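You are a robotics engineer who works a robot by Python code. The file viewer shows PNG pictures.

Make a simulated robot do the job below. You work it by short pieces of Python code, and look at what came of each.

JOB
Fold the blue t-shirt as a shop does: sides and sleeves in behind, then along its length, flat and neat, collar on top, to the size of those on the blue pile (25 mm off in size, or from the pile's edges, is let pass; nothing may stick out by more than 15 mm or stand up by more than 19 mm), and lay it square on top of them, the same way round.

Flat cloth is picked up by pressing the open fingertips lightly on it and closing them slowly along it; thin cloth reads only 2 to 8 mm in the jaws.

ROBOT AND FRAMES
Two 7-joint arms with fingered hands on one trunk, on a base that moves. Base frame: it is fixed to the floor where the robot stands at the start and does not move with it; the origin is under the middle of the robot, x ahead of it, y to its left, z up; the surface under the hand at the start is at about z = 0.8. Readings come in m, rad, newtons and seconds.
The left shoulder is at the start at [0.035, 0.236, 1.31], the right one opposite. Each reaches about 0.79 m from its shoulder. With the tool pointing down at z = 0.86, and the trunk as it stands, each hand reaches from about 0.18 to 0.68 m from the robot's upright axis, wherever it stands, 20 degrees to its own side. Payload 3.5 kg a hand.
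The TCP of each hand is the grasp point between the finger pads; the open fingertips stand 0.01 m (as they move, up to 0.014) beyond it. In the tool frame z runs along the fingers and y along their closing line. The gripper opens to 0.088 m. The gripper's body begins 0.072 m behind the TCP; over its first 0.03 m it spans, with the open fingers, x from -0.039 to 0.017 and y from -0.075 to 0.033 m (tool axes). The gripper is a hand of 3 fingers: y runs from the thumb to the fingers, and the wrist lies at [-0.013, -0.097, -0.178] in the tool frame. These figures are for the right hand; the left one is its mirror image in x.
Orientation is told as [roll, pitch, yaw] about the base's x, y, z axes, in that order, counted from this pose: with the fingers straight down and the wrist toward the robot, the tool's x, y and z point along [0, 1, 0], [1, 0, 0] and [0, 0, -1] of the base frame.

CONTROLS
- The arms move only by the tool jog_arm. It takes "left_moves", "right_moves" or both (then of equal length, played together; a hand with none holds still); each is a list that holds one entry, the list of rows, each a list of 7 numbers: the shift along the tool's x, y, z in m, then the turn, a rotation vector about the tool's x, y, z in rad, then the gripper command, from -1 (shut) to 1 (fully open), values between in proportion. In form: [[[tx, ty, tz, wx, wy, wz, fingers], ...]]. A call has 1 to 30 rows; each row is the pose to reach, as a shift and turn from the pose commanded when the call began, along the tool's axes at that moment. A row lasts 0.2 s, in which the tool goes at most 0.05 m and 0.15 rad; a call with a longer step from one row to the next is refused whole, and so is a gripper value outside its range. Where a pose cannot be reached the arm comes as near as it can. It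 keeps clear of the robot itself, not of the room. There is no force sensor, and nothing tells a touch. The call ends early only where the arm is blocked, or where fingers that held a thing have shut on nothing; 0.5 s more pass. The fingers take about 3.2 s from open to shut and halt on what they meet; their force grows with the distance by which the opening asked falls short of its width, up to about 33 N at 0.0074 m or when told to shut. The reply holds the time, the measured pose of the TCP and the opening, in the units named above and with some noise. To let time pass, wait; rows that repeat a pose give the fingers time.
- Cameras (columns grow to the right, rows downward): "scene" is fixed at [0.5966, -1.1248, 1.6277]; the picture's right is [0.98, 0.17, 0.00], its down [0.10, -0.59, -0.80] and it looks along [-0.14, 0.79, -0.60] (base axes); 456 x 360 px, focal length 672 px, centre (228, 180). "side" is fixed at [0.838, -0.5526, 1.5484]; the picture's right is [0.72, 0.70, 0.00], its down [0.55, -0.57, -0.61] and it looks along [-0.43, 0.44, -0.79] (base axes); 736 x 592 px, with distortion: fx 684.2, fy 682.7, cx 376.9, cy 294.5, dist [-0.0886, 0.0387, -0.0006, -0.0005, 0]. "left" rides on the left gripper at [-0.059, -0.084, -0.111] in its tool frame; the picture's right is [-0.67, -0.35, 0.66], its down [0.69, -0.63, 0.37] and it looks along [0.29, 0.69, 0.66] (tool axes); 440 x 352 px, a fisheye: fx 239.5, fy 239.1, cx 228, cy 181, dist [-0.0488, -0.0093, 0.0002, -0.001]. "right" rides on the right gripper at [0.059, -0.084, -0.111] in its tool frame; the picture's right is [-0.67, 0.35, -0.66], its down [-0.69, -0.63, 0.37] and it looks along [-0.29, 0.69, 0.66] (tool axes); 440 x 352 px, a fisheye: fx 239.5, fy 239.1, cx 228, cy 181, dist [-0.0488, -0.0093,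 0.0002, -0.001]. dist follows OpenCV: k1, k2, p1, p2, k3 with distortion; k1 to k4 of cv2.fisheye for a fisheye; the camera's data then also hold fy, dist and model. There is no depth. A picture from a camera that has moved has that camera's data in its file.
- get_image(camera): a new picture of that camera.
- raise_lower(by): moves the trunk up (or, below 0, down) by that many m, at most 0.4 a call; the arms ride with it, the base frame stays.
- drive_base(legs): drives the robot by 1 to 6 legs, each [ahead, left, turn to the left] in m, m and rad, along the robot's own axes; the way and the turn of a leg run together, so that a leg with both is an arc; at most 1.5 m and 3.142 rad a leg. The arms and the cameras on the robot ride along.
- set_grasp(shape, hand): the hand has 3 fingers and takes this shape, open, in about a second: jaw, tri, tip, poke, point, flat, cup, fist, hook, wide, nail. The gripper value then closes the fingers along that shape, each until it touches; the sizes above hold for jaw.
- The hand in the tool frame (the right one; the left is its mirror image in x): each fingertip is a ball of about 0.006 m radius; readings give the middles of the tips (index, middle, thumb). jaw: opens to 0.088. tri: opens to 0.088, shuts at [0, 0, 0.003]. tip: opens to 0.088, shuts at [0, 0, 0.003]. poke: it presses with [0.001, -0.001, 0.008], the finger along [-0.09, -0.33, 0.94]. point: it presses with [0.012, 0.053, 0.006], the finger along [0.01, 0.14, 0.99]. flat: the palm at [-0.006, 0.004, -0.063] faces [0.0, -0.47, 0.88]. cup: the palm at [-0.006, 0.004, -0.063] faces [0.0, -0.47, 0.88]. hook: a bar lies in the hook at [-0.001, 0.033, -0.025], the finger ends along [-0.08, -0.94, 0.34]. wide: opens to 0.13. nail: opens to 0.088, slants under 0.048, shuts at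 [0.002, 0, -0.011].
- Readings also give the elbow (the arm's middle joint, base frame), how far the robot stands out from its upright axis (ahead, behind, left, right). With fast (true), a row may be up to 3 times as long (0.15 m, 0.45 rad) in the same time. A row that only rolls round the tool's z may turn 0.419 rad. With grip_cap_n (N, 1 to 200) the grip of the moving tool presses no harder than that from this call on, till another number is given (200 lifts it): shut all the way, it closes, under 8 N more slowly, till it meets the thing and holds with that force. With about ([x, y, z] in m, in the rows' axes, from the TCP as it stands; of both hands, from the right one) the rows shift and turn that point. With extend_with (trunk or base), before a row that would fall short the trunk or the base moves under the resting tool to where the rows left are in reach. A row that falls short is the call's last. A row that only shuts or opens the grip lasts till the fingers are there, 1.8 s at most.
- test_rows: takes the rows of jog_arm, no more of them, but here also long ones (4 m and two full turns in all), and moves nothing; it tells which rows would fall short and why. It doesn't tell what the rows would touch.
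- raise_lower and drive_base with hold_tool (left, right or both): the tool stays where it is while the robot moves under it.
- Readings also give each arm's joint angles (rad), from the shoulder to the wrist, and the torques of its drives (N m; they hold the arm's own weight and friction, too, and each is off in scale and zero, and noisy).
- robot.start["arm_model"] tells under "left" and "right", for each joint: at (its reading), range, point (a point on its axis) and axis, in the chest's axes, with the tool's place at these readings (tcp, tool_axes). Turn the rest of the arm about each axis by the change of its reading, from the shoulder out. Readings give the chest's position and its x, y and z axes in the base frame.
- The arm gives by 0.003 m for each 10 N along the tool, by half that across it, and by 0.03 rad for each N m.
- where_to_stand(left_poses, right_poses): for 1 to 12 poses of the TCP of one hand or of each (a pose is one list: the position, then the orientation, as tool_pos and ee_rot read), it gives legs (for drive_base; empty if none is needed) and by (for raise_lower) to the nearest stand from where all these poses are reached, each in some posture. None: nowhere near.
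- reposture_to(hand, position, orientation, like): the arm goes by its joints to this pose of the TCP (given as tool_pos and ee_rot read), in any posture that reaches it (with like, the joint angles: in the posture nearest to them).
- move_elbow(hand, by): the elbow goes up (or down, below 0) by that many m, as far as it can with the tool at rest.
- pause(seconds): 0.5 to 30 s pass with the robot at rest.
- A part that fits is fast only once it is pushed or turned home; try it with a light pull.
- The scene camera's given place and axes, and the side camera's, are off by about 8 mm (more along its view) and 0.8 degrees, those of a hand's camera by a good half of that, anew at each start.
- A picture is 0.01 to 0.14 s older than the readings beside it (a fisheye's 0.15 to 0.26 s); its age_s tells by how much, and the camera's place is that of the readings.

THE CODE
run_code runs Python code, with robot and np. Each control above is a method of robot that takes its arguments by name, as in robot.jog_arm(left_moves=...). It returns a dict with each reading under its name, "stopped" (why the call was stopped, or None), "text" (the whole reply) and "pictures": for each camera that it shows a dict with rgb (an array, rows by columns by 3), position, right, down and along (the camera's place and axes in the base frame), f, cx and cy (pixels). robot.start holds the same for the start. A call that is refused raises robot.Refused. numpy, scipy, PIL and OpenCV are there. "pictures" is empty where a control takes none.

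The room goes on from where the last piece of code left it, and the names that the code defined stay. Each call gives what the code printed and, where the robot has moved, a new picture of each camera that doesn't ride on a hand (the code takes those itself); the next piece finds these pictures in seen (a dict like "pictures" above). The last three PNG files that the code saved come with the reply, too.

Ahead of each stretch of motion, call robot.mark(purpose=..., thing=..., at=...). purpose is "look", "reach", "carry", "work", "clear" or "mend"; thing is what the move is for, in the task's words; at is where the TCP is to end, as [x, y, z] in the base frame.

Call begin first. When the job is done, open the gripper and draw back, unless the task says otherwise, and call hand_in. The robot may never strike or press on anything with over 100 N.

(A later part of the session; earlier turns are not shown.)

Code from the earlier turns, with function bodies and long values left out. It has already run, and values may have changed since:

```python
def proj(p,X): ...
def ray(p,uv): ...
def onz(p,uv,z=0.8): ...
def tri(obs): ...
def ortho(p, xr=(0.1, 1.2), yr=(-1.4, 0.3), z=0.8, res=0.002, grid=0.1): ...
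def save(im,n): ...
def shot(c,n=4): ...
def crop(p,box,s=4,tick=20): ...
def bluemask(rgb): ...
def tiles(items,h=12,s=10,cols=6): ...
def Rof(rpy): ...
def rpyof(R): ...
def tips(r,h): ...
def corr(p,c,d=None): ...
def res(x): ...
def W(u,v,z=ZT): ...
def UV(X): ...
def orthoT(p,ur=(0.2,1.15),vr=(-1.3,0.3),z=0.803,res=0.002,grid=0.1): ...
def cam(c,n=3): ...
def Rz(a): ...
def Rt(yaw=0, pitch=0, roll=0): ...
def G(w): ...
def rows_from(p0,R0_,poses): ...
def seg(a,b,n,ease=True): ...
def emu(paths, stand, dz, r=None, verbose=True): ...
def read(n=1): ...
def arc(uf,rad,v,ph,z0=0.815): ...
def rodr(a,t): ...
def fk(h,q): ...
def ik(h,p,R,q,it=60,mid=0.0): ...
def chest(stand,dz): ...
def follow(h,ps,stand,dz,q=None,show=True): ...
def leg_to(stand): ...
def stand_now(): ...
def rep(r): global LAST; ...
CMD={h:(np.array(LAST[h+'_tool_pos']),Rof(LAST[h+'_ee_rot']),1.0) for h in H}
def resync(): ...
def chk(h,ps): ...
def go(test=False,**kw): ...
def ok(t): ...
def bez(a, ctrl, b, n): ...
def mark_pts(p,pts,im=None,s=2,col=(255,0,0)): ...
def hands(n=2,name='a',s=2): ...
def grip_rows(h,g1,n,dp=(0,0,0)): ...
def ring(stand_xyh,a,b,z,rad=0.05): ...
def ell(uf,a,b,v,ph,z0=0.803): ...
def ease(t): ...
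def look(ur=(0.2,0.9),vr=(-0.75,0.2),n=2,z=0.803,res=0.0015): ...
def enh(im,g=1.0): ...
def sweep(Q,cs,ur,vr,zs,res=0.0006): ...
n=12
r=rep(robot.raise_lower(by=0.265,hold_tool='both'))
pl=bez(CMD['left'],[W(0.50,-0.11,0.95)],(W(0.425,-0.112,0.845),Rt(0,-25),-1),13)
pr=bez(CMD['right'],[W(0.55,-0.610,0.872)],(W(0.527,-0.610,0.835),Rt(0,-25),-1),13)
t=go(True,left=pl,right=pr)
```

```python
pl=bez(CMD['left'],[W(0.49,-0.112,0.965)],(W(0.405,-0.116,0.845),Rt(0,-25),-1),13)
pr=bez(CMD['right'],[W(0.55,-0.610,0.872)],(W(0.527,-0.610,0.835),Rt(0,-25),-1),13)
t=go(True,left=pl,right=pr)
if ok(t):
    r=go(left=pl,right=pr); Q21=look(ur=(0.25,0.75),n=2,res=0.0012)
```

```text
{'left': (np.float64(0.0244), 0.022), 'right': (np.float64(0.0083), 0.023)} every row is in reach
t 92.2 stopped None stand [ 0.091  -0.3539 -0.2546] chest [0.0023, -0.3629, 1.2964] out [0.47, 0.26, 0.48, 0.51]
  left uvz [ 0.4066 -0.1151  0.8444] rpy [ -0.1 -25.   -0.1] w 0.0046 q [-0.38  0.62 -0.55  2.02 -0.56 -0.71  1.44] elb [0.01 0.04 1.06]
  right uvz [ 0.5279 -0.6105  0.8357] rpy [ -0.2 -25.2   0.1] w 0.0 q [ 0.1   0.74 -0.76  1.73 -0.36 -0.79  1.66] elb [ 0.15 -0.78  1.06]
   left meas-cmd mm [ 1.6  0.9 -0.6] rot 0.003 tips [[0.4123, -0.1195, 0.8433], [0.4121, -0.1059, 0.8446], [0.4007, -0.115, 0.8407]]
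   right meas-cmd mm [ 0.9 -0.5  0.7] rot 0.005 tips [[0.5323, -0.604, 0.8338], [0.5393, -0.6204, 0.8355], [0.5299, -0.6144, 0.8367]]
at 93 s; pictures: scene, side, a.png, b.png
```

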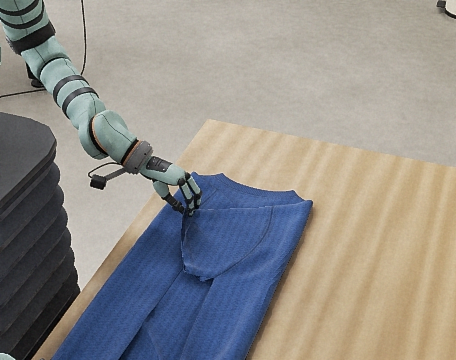

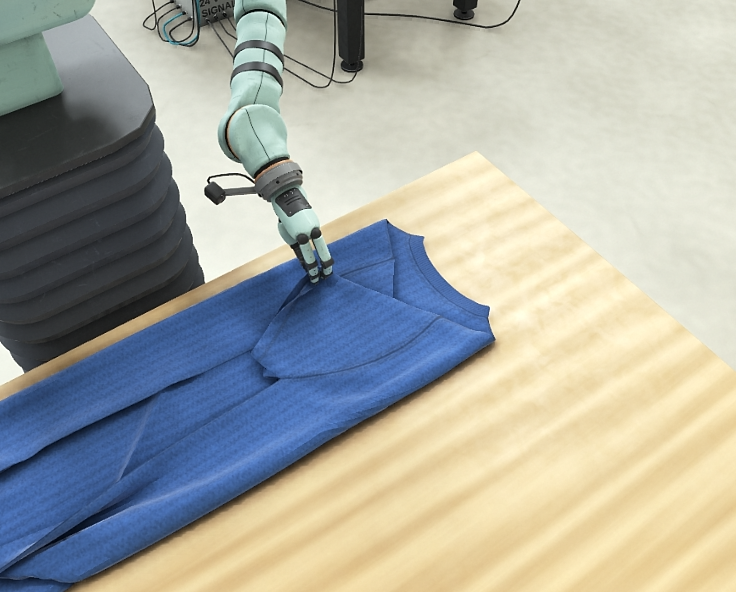

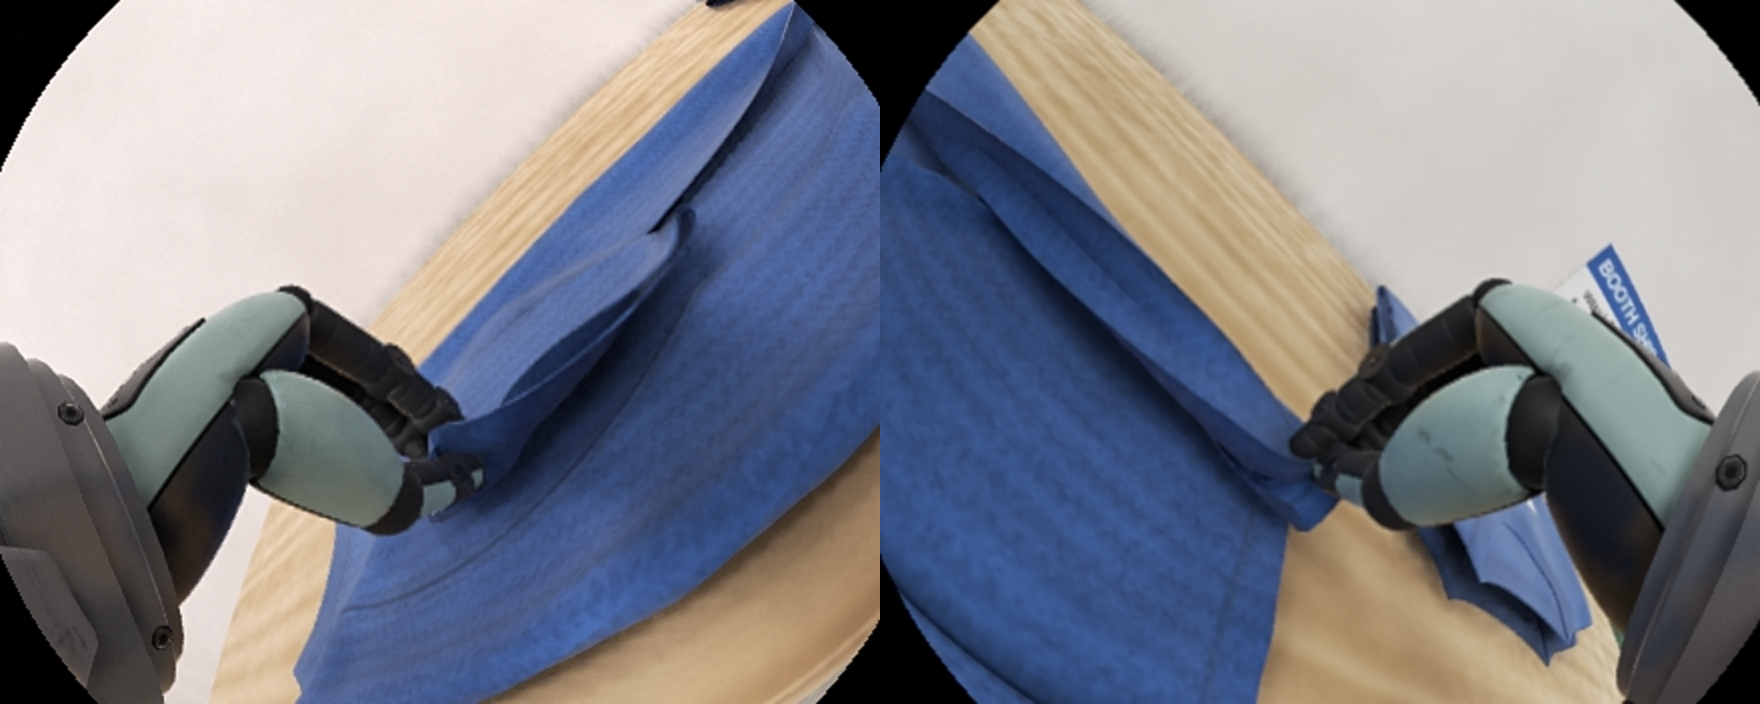

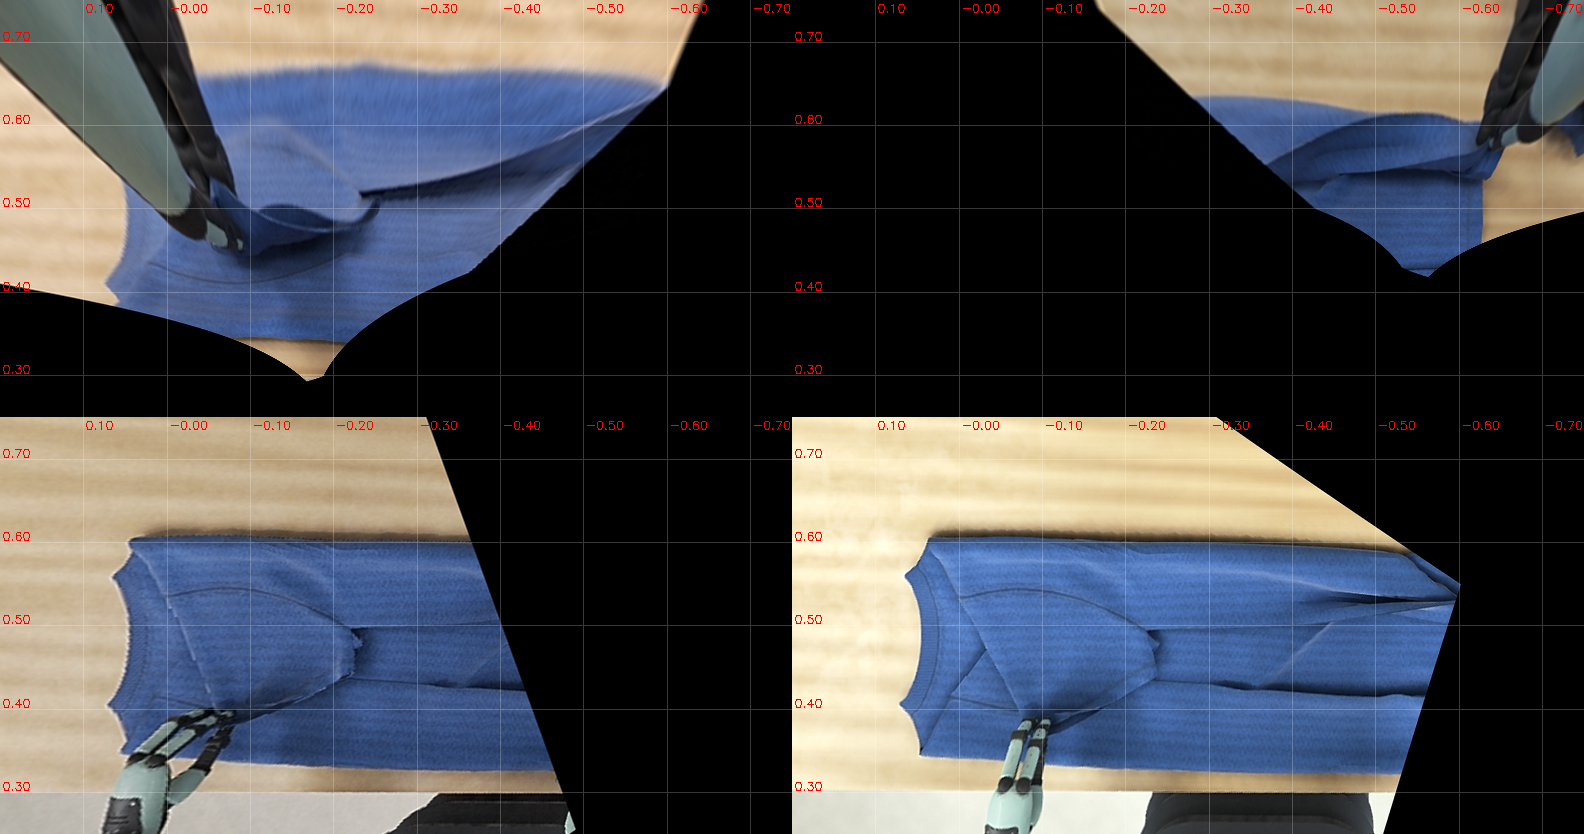

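```python
Qa={c:cam(c,5) for c in ['side','scene','right']}
save(np.hstack([enh(crop(Qa['side'],(0,400,260,592),4)),enh(crop(Qa['right'],(20,80,260,272),4))]),'a')
save(np.hstack([enh(crop(Qa['side'],(230,200,510,470),3)),enh(crop(Qa['scene'],(130,160,330,362-2),4))[:800].copy()[:800]]) if False else enh(crop(Qa['side'],(200,200,520,500),3)),'b')
save(enh(crop(Qa['scene'],(60,160,330,360),4)),'c')
```

```text
at 93 s; pictures: a.png, b.png, c.png
```

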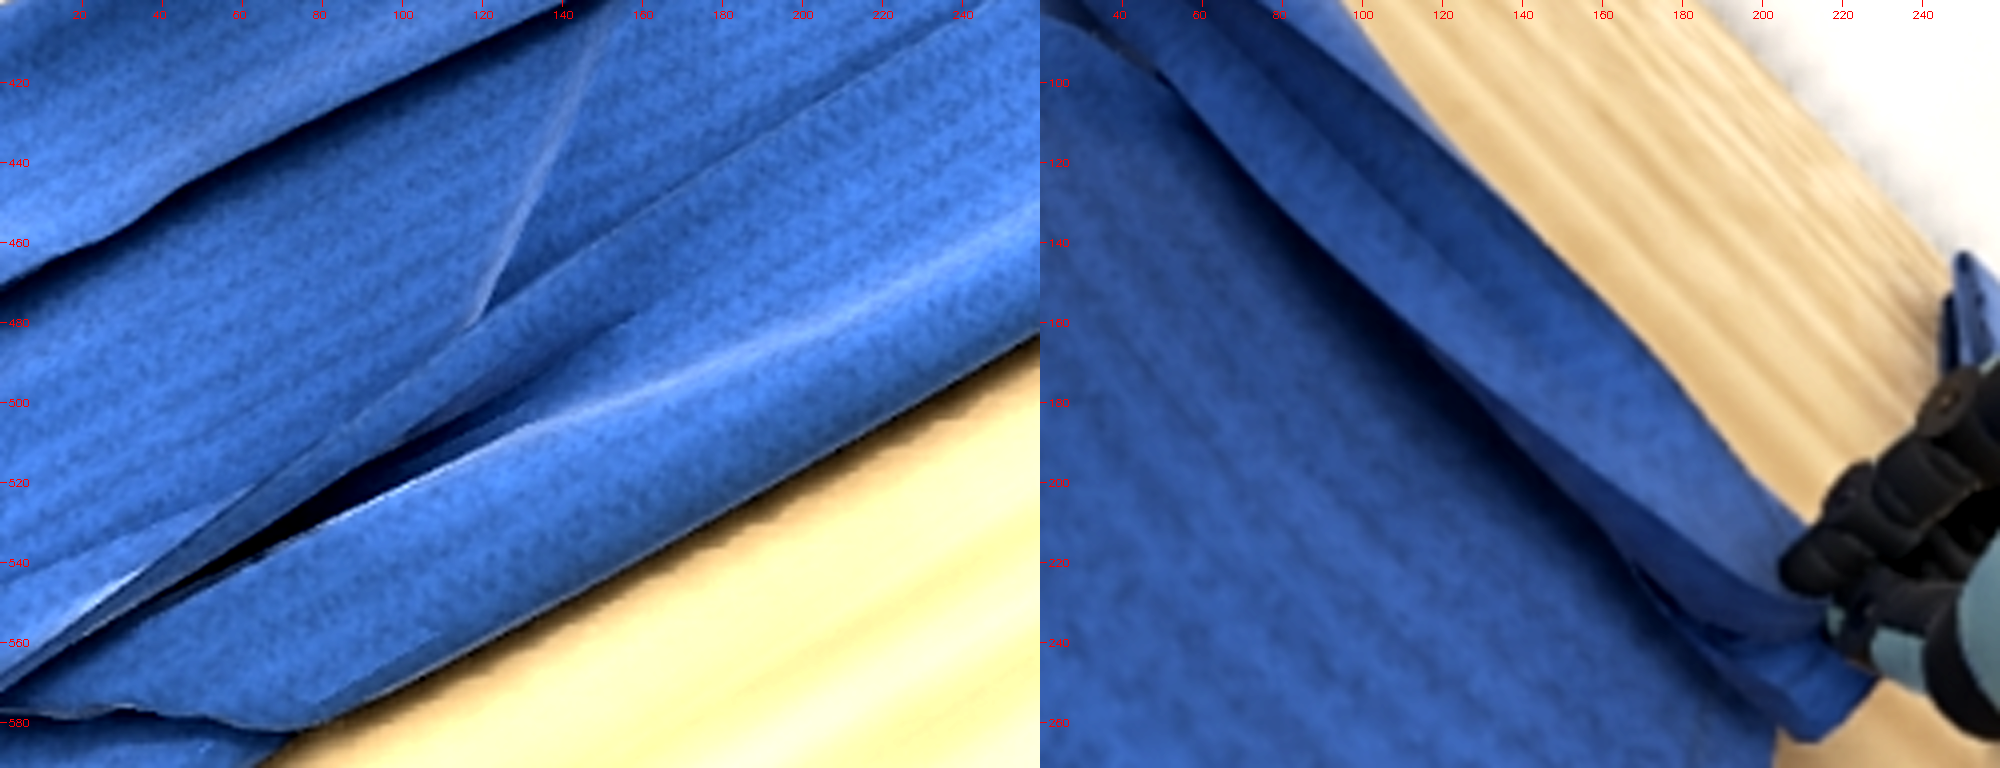

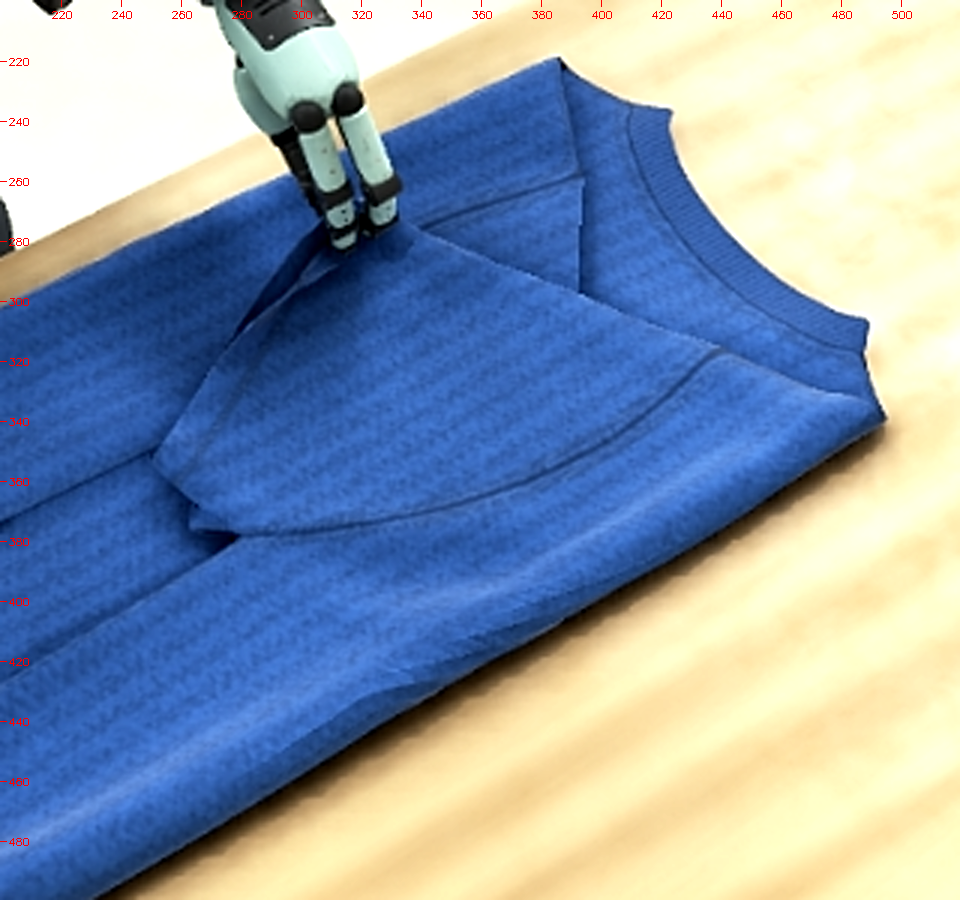

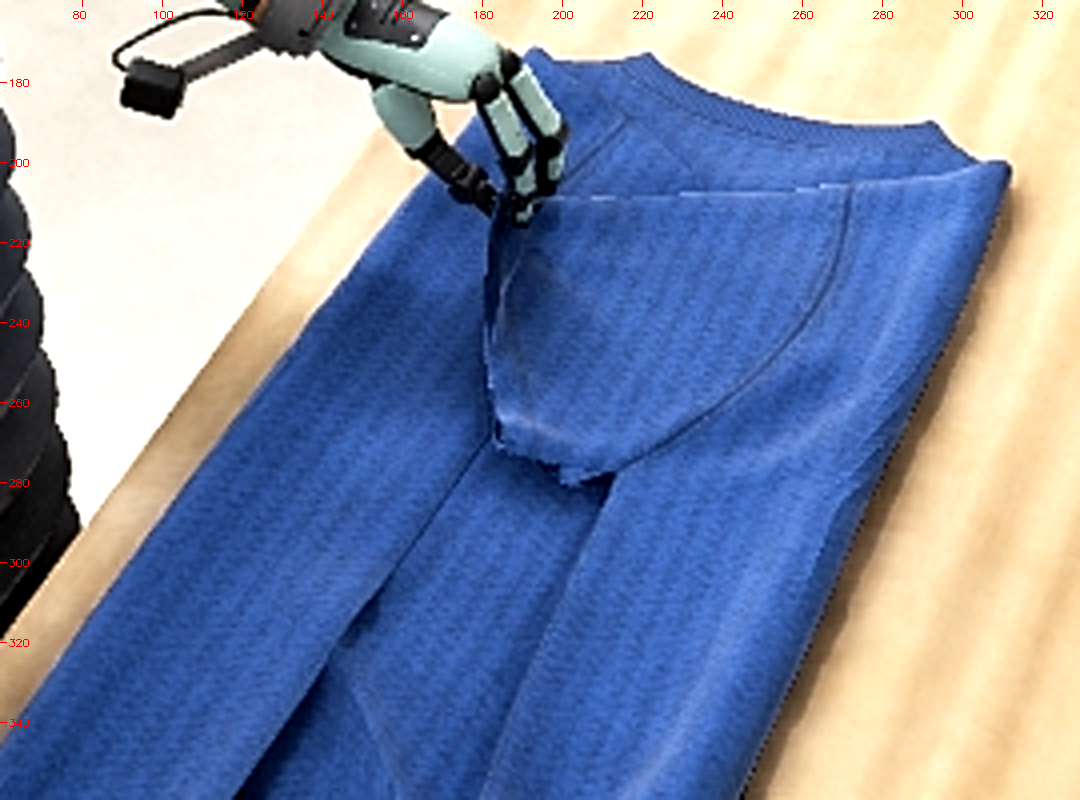

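```python
pr=bez(CMD['right'],[W(0.51,-0.611,0.842)],(W(0.497,-0.612,0.837),Rt(0,-28),-1),6)
pl=seg(CMD['left'],(W(0.408,-0.116,0.836),Rt(0,-28),-1),6)
t=go(True,left=pl,right=pr)
if ok(t):
    r=go(left=pl,right=pr); Q22=look(ur=(0.25,0.75),n=2,res=0.0012)
    save(np.hstack([enh(crop(Q22['side'],(0,400,260,592),4)),enh(crop(Q22['right'],(20,80,260,272),4))]),'c')
```

```text
{'left': (np.float64(0.0019), 0.011), 'right': (np.float64(0.0063), 0.011)} every row is in reach
t 94.1 stopped None stand [ 0.091  -0.3539 -0.2546] chest [0.002, -0.3629, 1.2959] out [0.43, 0.26, 0.46, 0.51]
  left uvz [ 0.4086 -0.1156  0.8356] rpy [ -0.3 -28.4  -0.1] w 0.0046 q [-0.41  0.56 -0.52  1.95 -0.77 -0.6   1.53] elb [0.   0.03 1.05]
  right uvz [ 0.4973 -0.6125  0.8382] rpy [ -0.4 -28.1   0.1] w 0.0 q [-0.01  0.75 -0.75  1.8  -0.52 -0.8   1.74] elb [ 0.12 -0.79  1.06]
   left meas-cmd mm [ 0.6  0.4 -0.4] rot 0.009 tips [[0.4144, -0.12, 0.8349], [0.4142, -0.1064, 0.8361], [0.403, -0.1155, 0.8315]]
   right meas-cmd mm [ 0.3 -0.5  1.2] rot 0.006 tips [[0.5019, -0.606, 0.8365], [0.5087, -0.6224, 0.8386], [0.4993, -0.6164, 0.8393]]
at 94 s; pictures: scene, side, a.png, b.png, c.png
```

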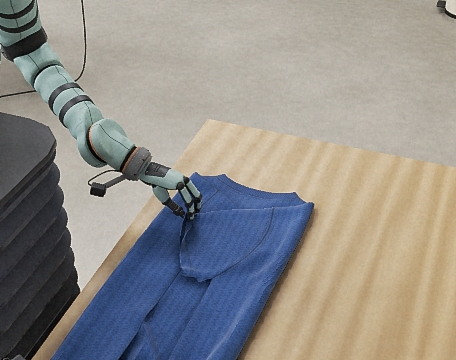

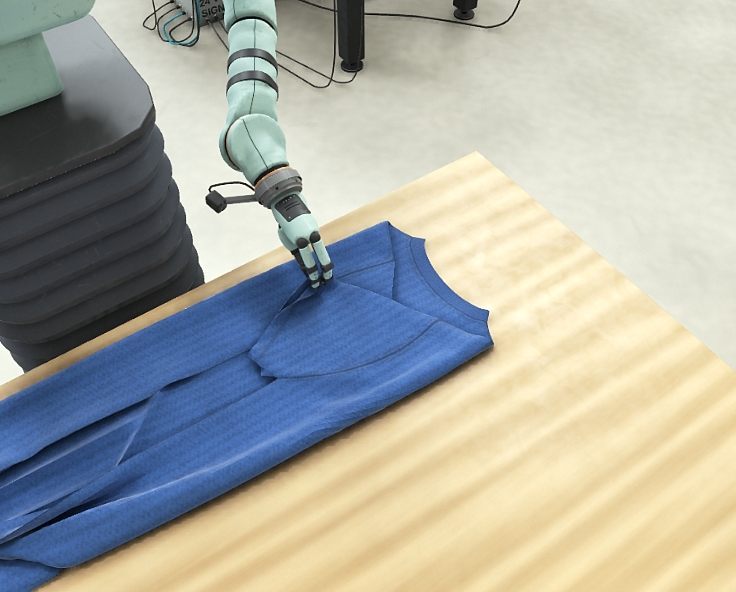

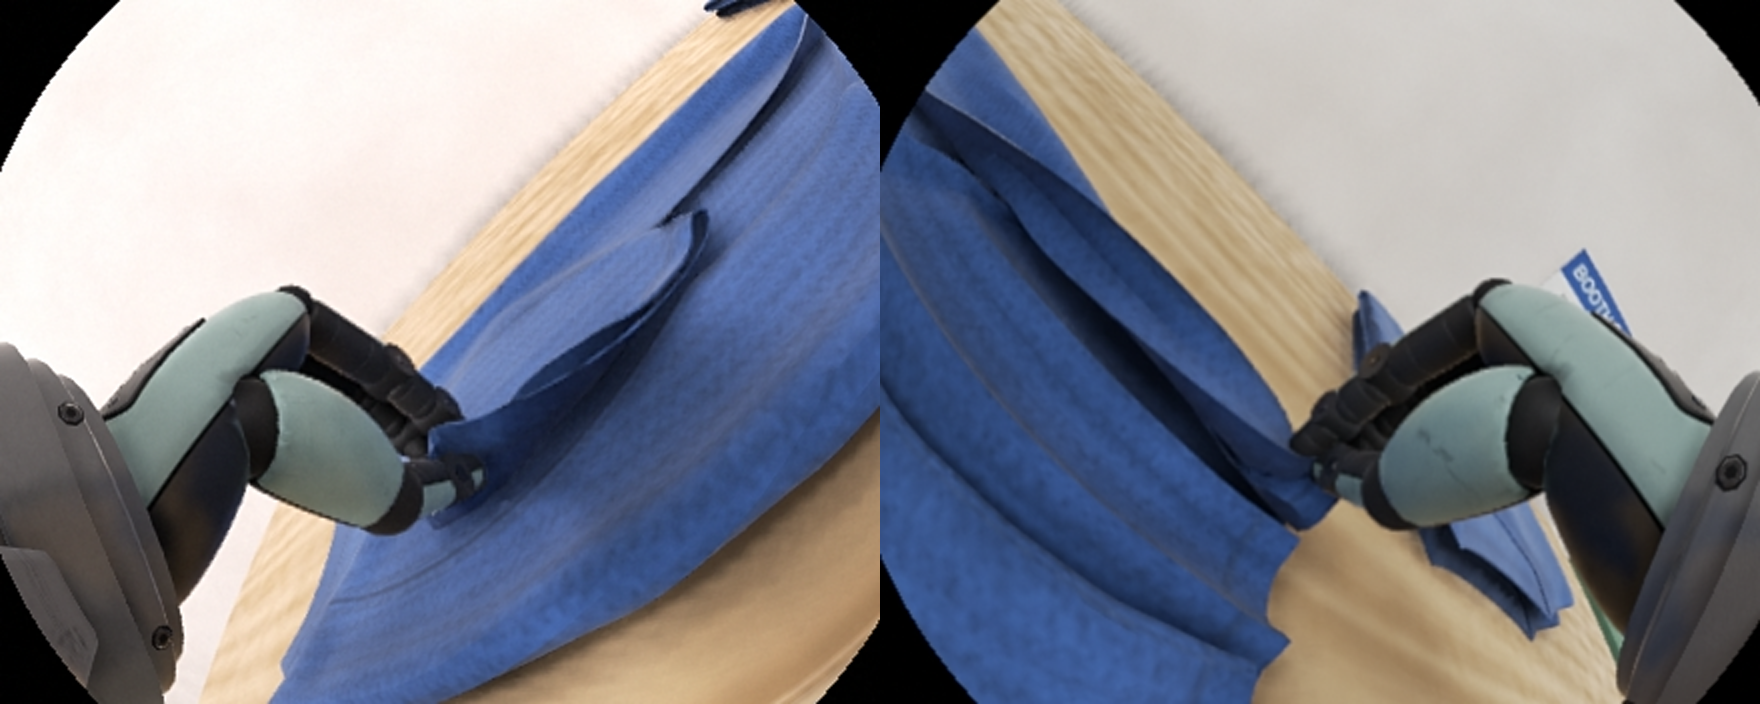

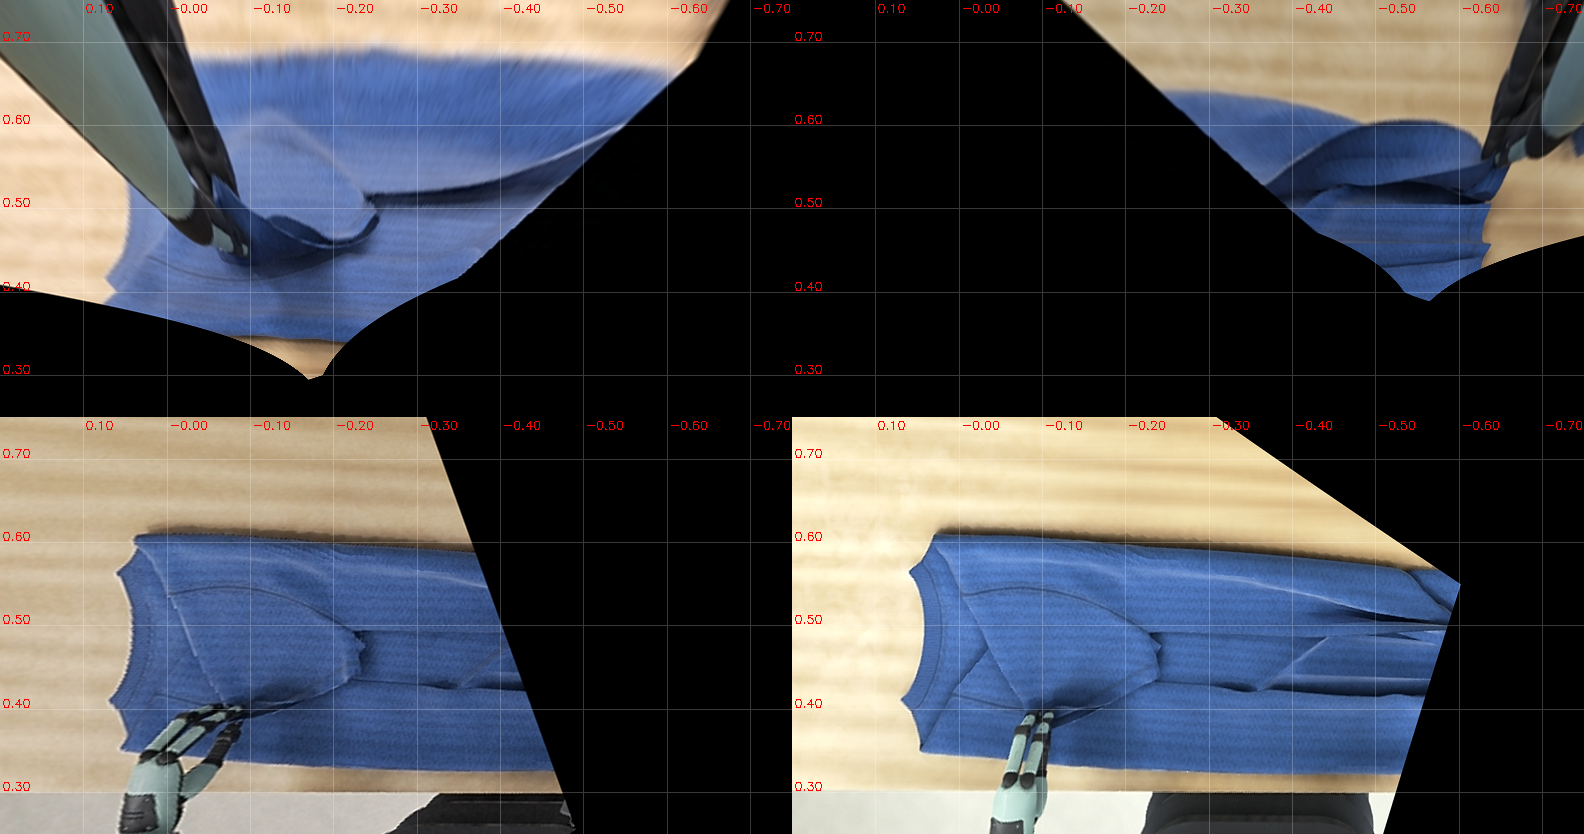

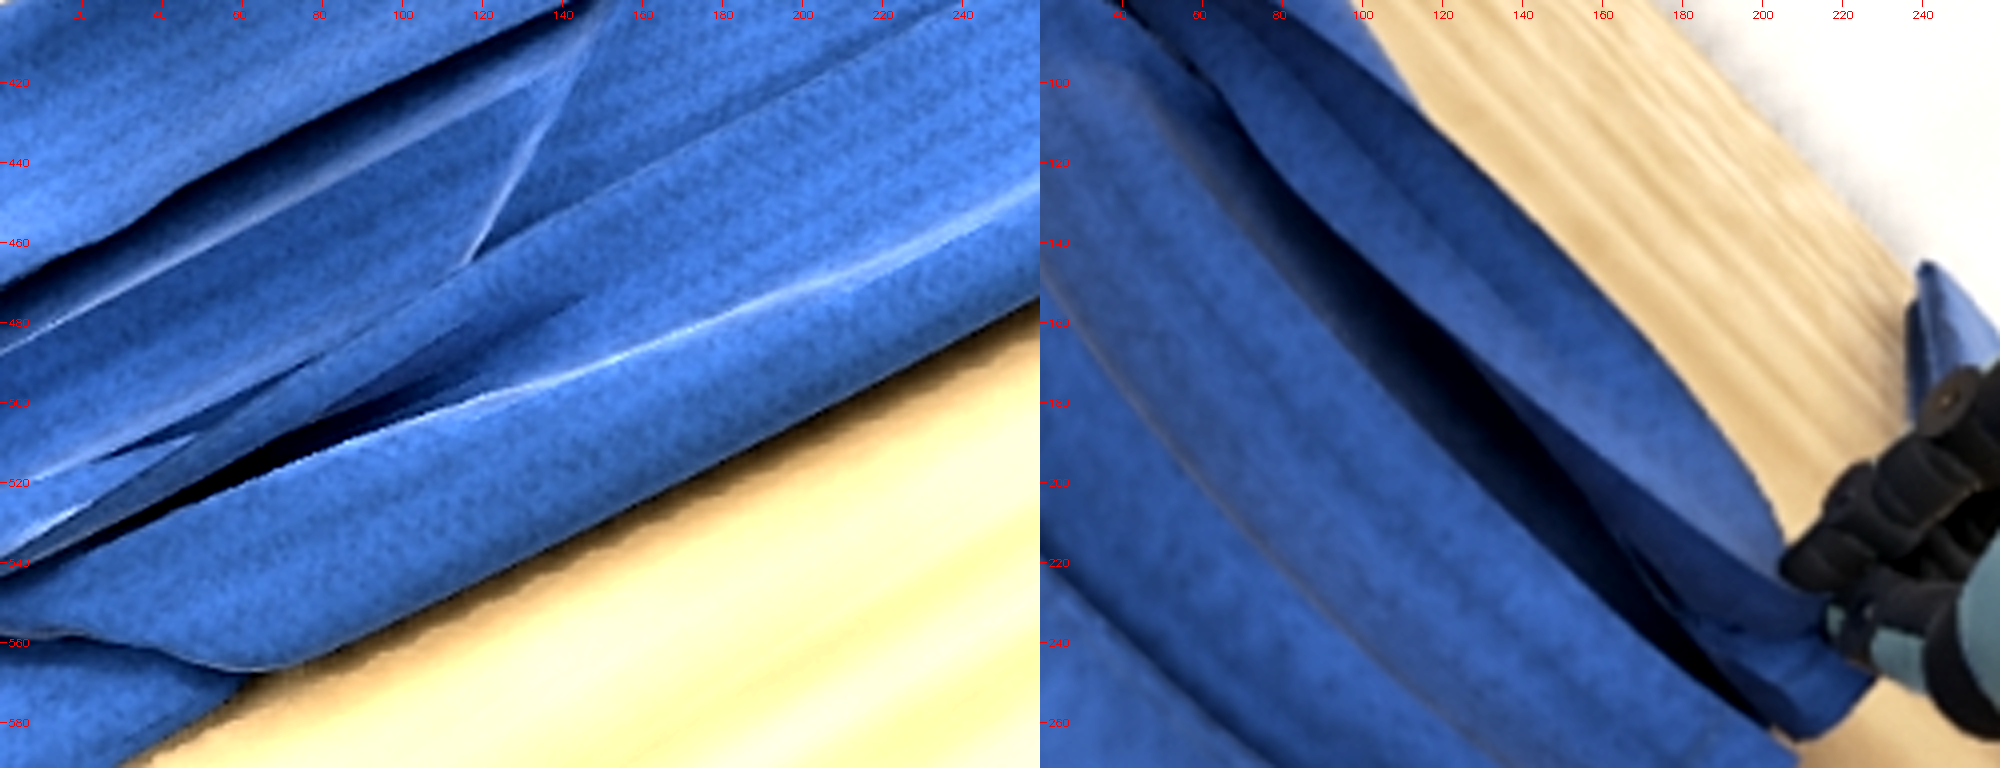

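```python
robot.mark(purpose='mend',thing='blue t-shirt: lift the far side again and pull the lower layer flat',at=W(0.675,-0.613,0.85).tolist())
pl=bez(CMD['left'],[W(0.50,-0.114,0.95)],(W(0.615,-0.112,1.0),Rt(0,-10),-1),14)
pr=bez(CMD['right'],[W(0.55,-0.612,0.875),W(0.62,-0.612,0.885)],(W(0.675,-0.613,0.85),Rt(0,-5),-1),14)
print(max(np.linalg.norm(a[0]-b[0]) for a,b in zip(pl,pr)))
t=go(True,left=pl,right=pr)
if ok(t):
    r=go(left=pl,right=pr); Q23=look(ur=(0.25,0.75),n=2,res=0.0012)
```

```text
0.5264038373720314
{'left': (np.float64(0.0237), 0.028), 'right': (np.float64(0.0168), 0.036)} every row is in reach
t 97.5 stopped None stand [ 0.091  -0.3539 -0.2546] chest [0.0047, -0.3631, 1.2959] out [0.62, 0.26, 0.5, 0.46]
  left uvz [ 0.6157 -0.1117  1.001 ] rpy [ -0.3 -10.4  -0.1] w 0.0046 q [ 0.44  0.74 -0.45  1.88  0.76 -1.42  1.14] elb [0.26 0.07 1.1 ]
  right uvz [ 0.6766 -0.6133  0.8516] rpy [-0.3 -5.1  0.1] w 0.0 q [ 0.73  0.68 -0.99  1.16  0.66 -0.78  1.11] elb [ 0.32 -0.74  1.13]
   left meas-cmd mm [0.7 0.3 1. ] rot 0.008 tips [[0.6209, -0.1162, 0.9985], [0.6211, -0.1025, 0.9998], [0.6091, -0.1116, 0.9989]]
   right meas-cmd mm [ 1.6 -0.3  1.6] rot 0.006 tips [[0.6801, -0.6068, 0.8483], [0.6872, -0.6232, 0.8475], [0.6788, -0.6172, 0.8518]]
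at 98 s; pictures: scene, side, a.png, b.png
```

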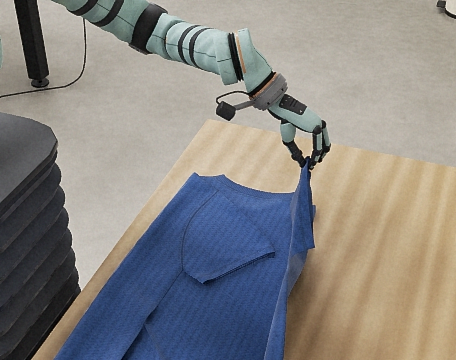

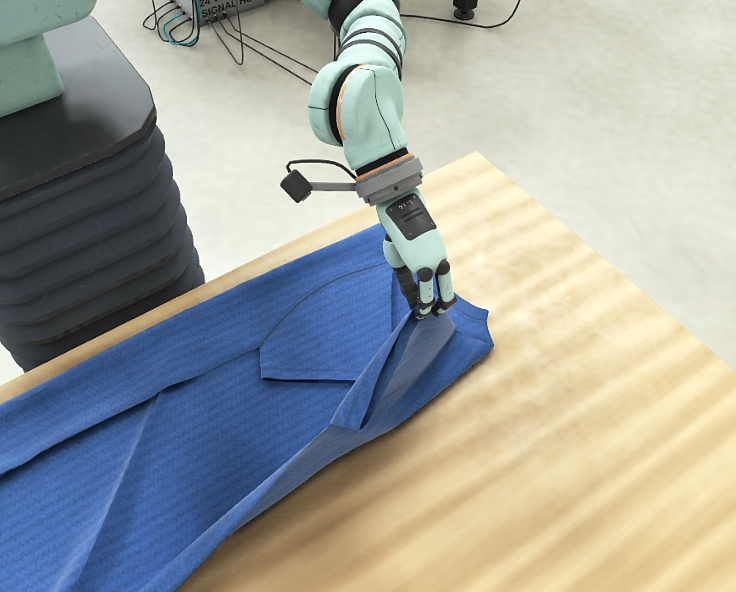

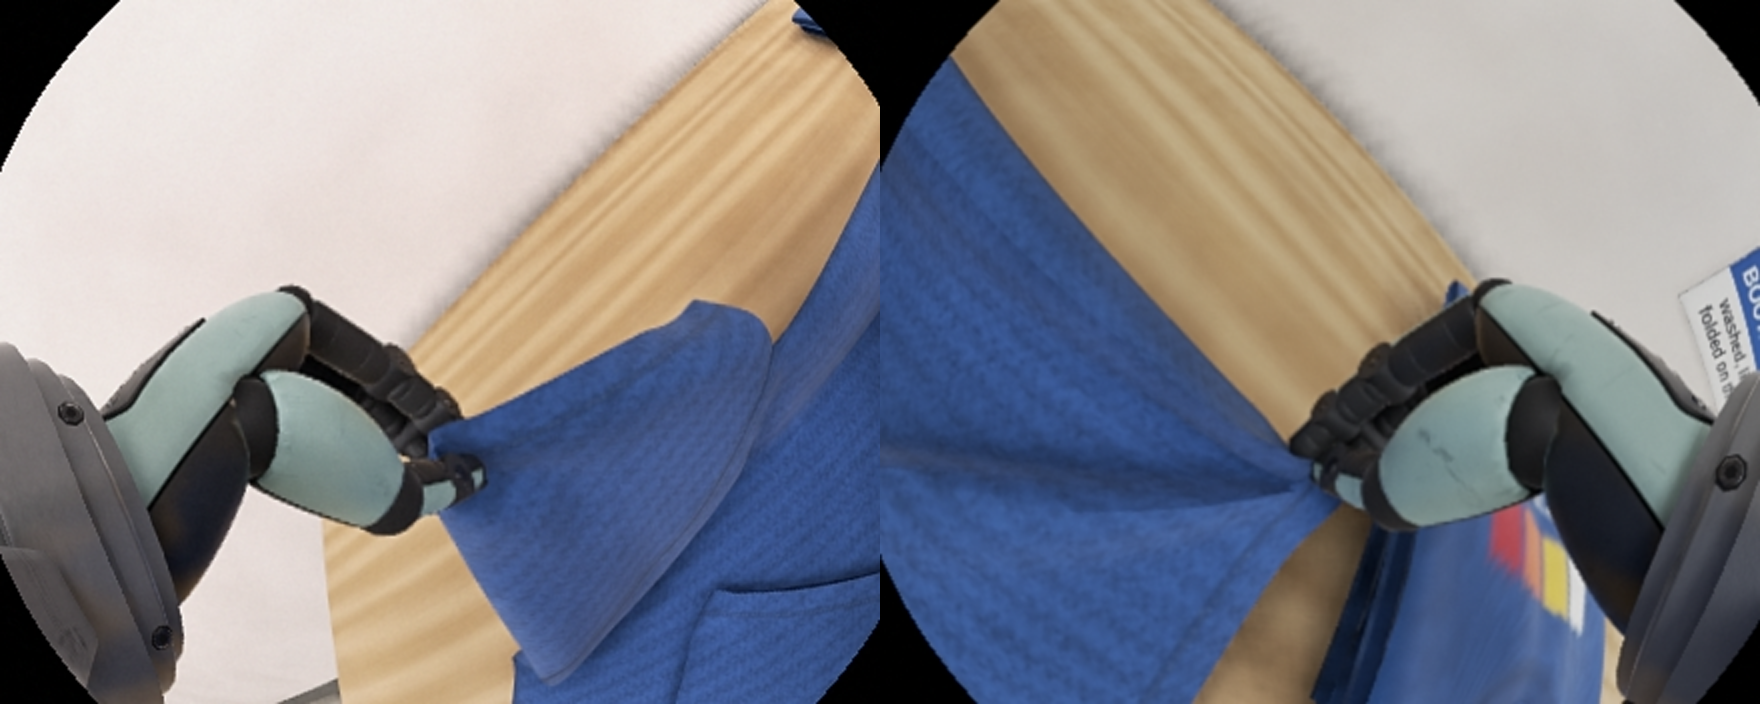

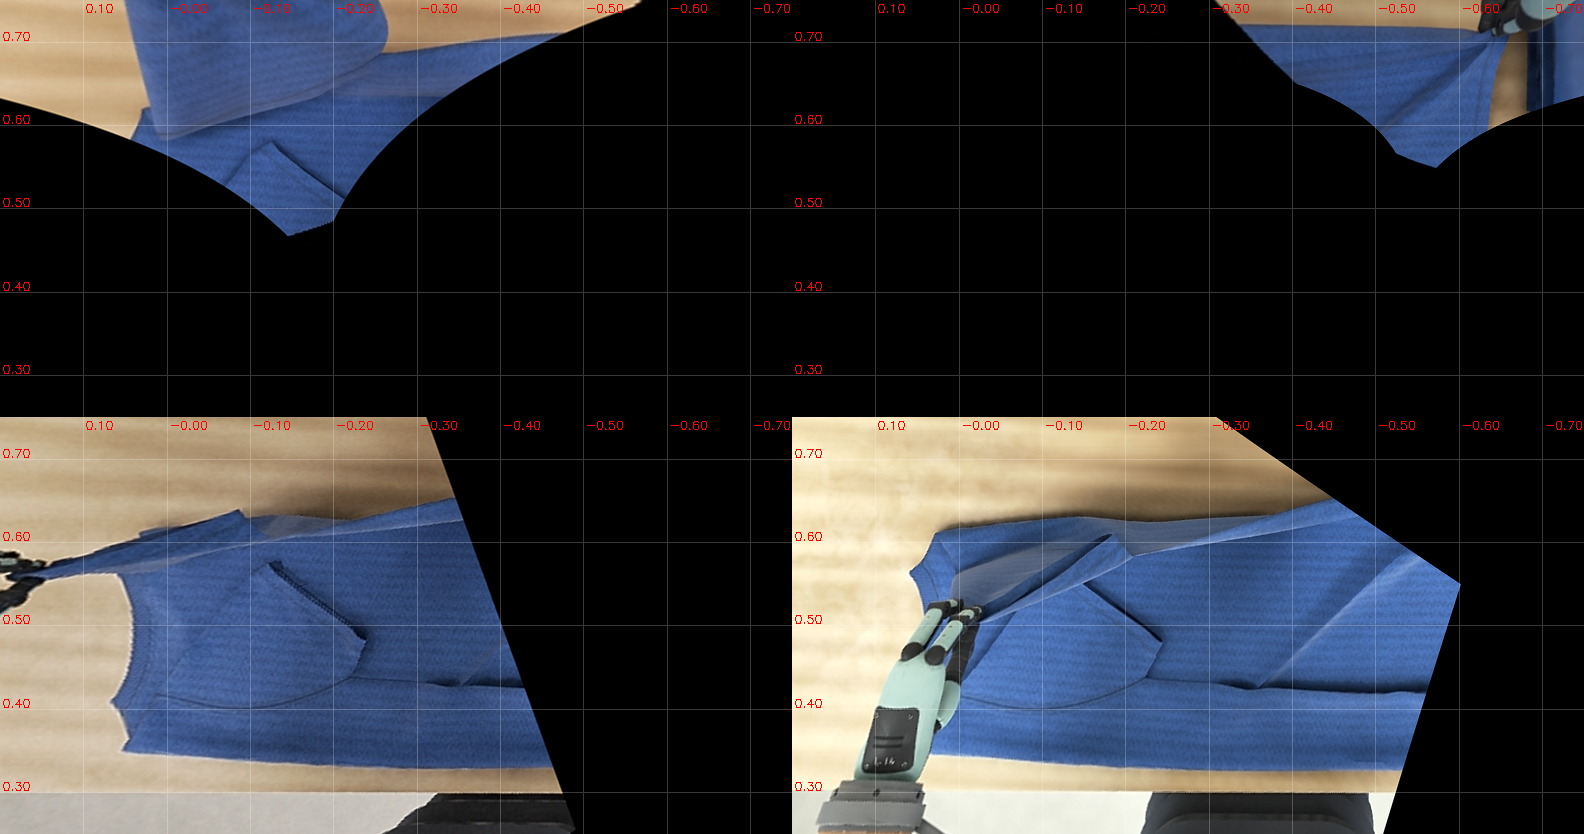

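```python
robot.mark(purpose='mend',thing='blue t-shirt: take the far hem corner anew by its edge',at=W(0.70,-0.612,0.81).tolist())
a=(W(0.679,-0.613,0.8125),Rt(0,0),-1); b=(W(0.703,-0.613,0.8125),Rt(0,0),G(0.05)); c=(W(0.705,-0.613,0.835),Rt(0,0),G(0.055))
pr=seg(CMD['right'],a,6)+seg(a,b,9,False)+seg(b,c,3)
pl=bez(CMD['left'],[W(0.69,-0.113,1.01)],(W(0.748,-0.114,0.965),Rt(0,-10),-1),9); pl+=pl[-1:]*9
t=go(True,left=pl,right=pr)
if ok(t):
    r=go(left=pl,right=pr); Q24=look(ur=(0.25,0.8),n=2,res=0.0012)
```

```text
{'left': (np.float64(0.0196), 0.0), 'right': (np.float64(0.0092), 0.018)} every row is in reach
t 102.7 stopped None stand [ 0.091  -0.3539 -0.2546] chest [0.0059, -0.3635, 1.2961] out [0.69, 0.26, 0.43, 0.41]
  left uvz [ 0.7487 -0.1143  0.9665] rpy [ -0.3 -10.4  -0.1] w 0.0046 q [ 0.78  0.55 -0.55  1.15  0.71 -1.02  0.82] elb [ 0.35 -0.01  1.13]
  right uvz [ 0.7058 -0.6137  0.8361] rpy [-0.1 -0.2  0.1] w 0.0563 q [ 0.88  0.56 -1.08  0.81  0.93 -0.68  0.84] elb [ 0.36 -0.7   1.14]
   left meas-cmd mm [ 0.7 -0.3  1.5] rot 0.008 tips [[0.754, -0.1187, 0.964], [0.7542, -0.1051, 0.9653], [0.7421, -0.1142, 0.9644]]
   right meas-cmd mm [ 0.8 -0.7  1.1] rot 0.004 tips [[0.739, -0.6087, 0.8324], [0.7397, -0.6221, 0.8334], [0.6719, -0.6139, 0.8331]]
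at 103 s; pictures: scene, side, a.png, b.png
```

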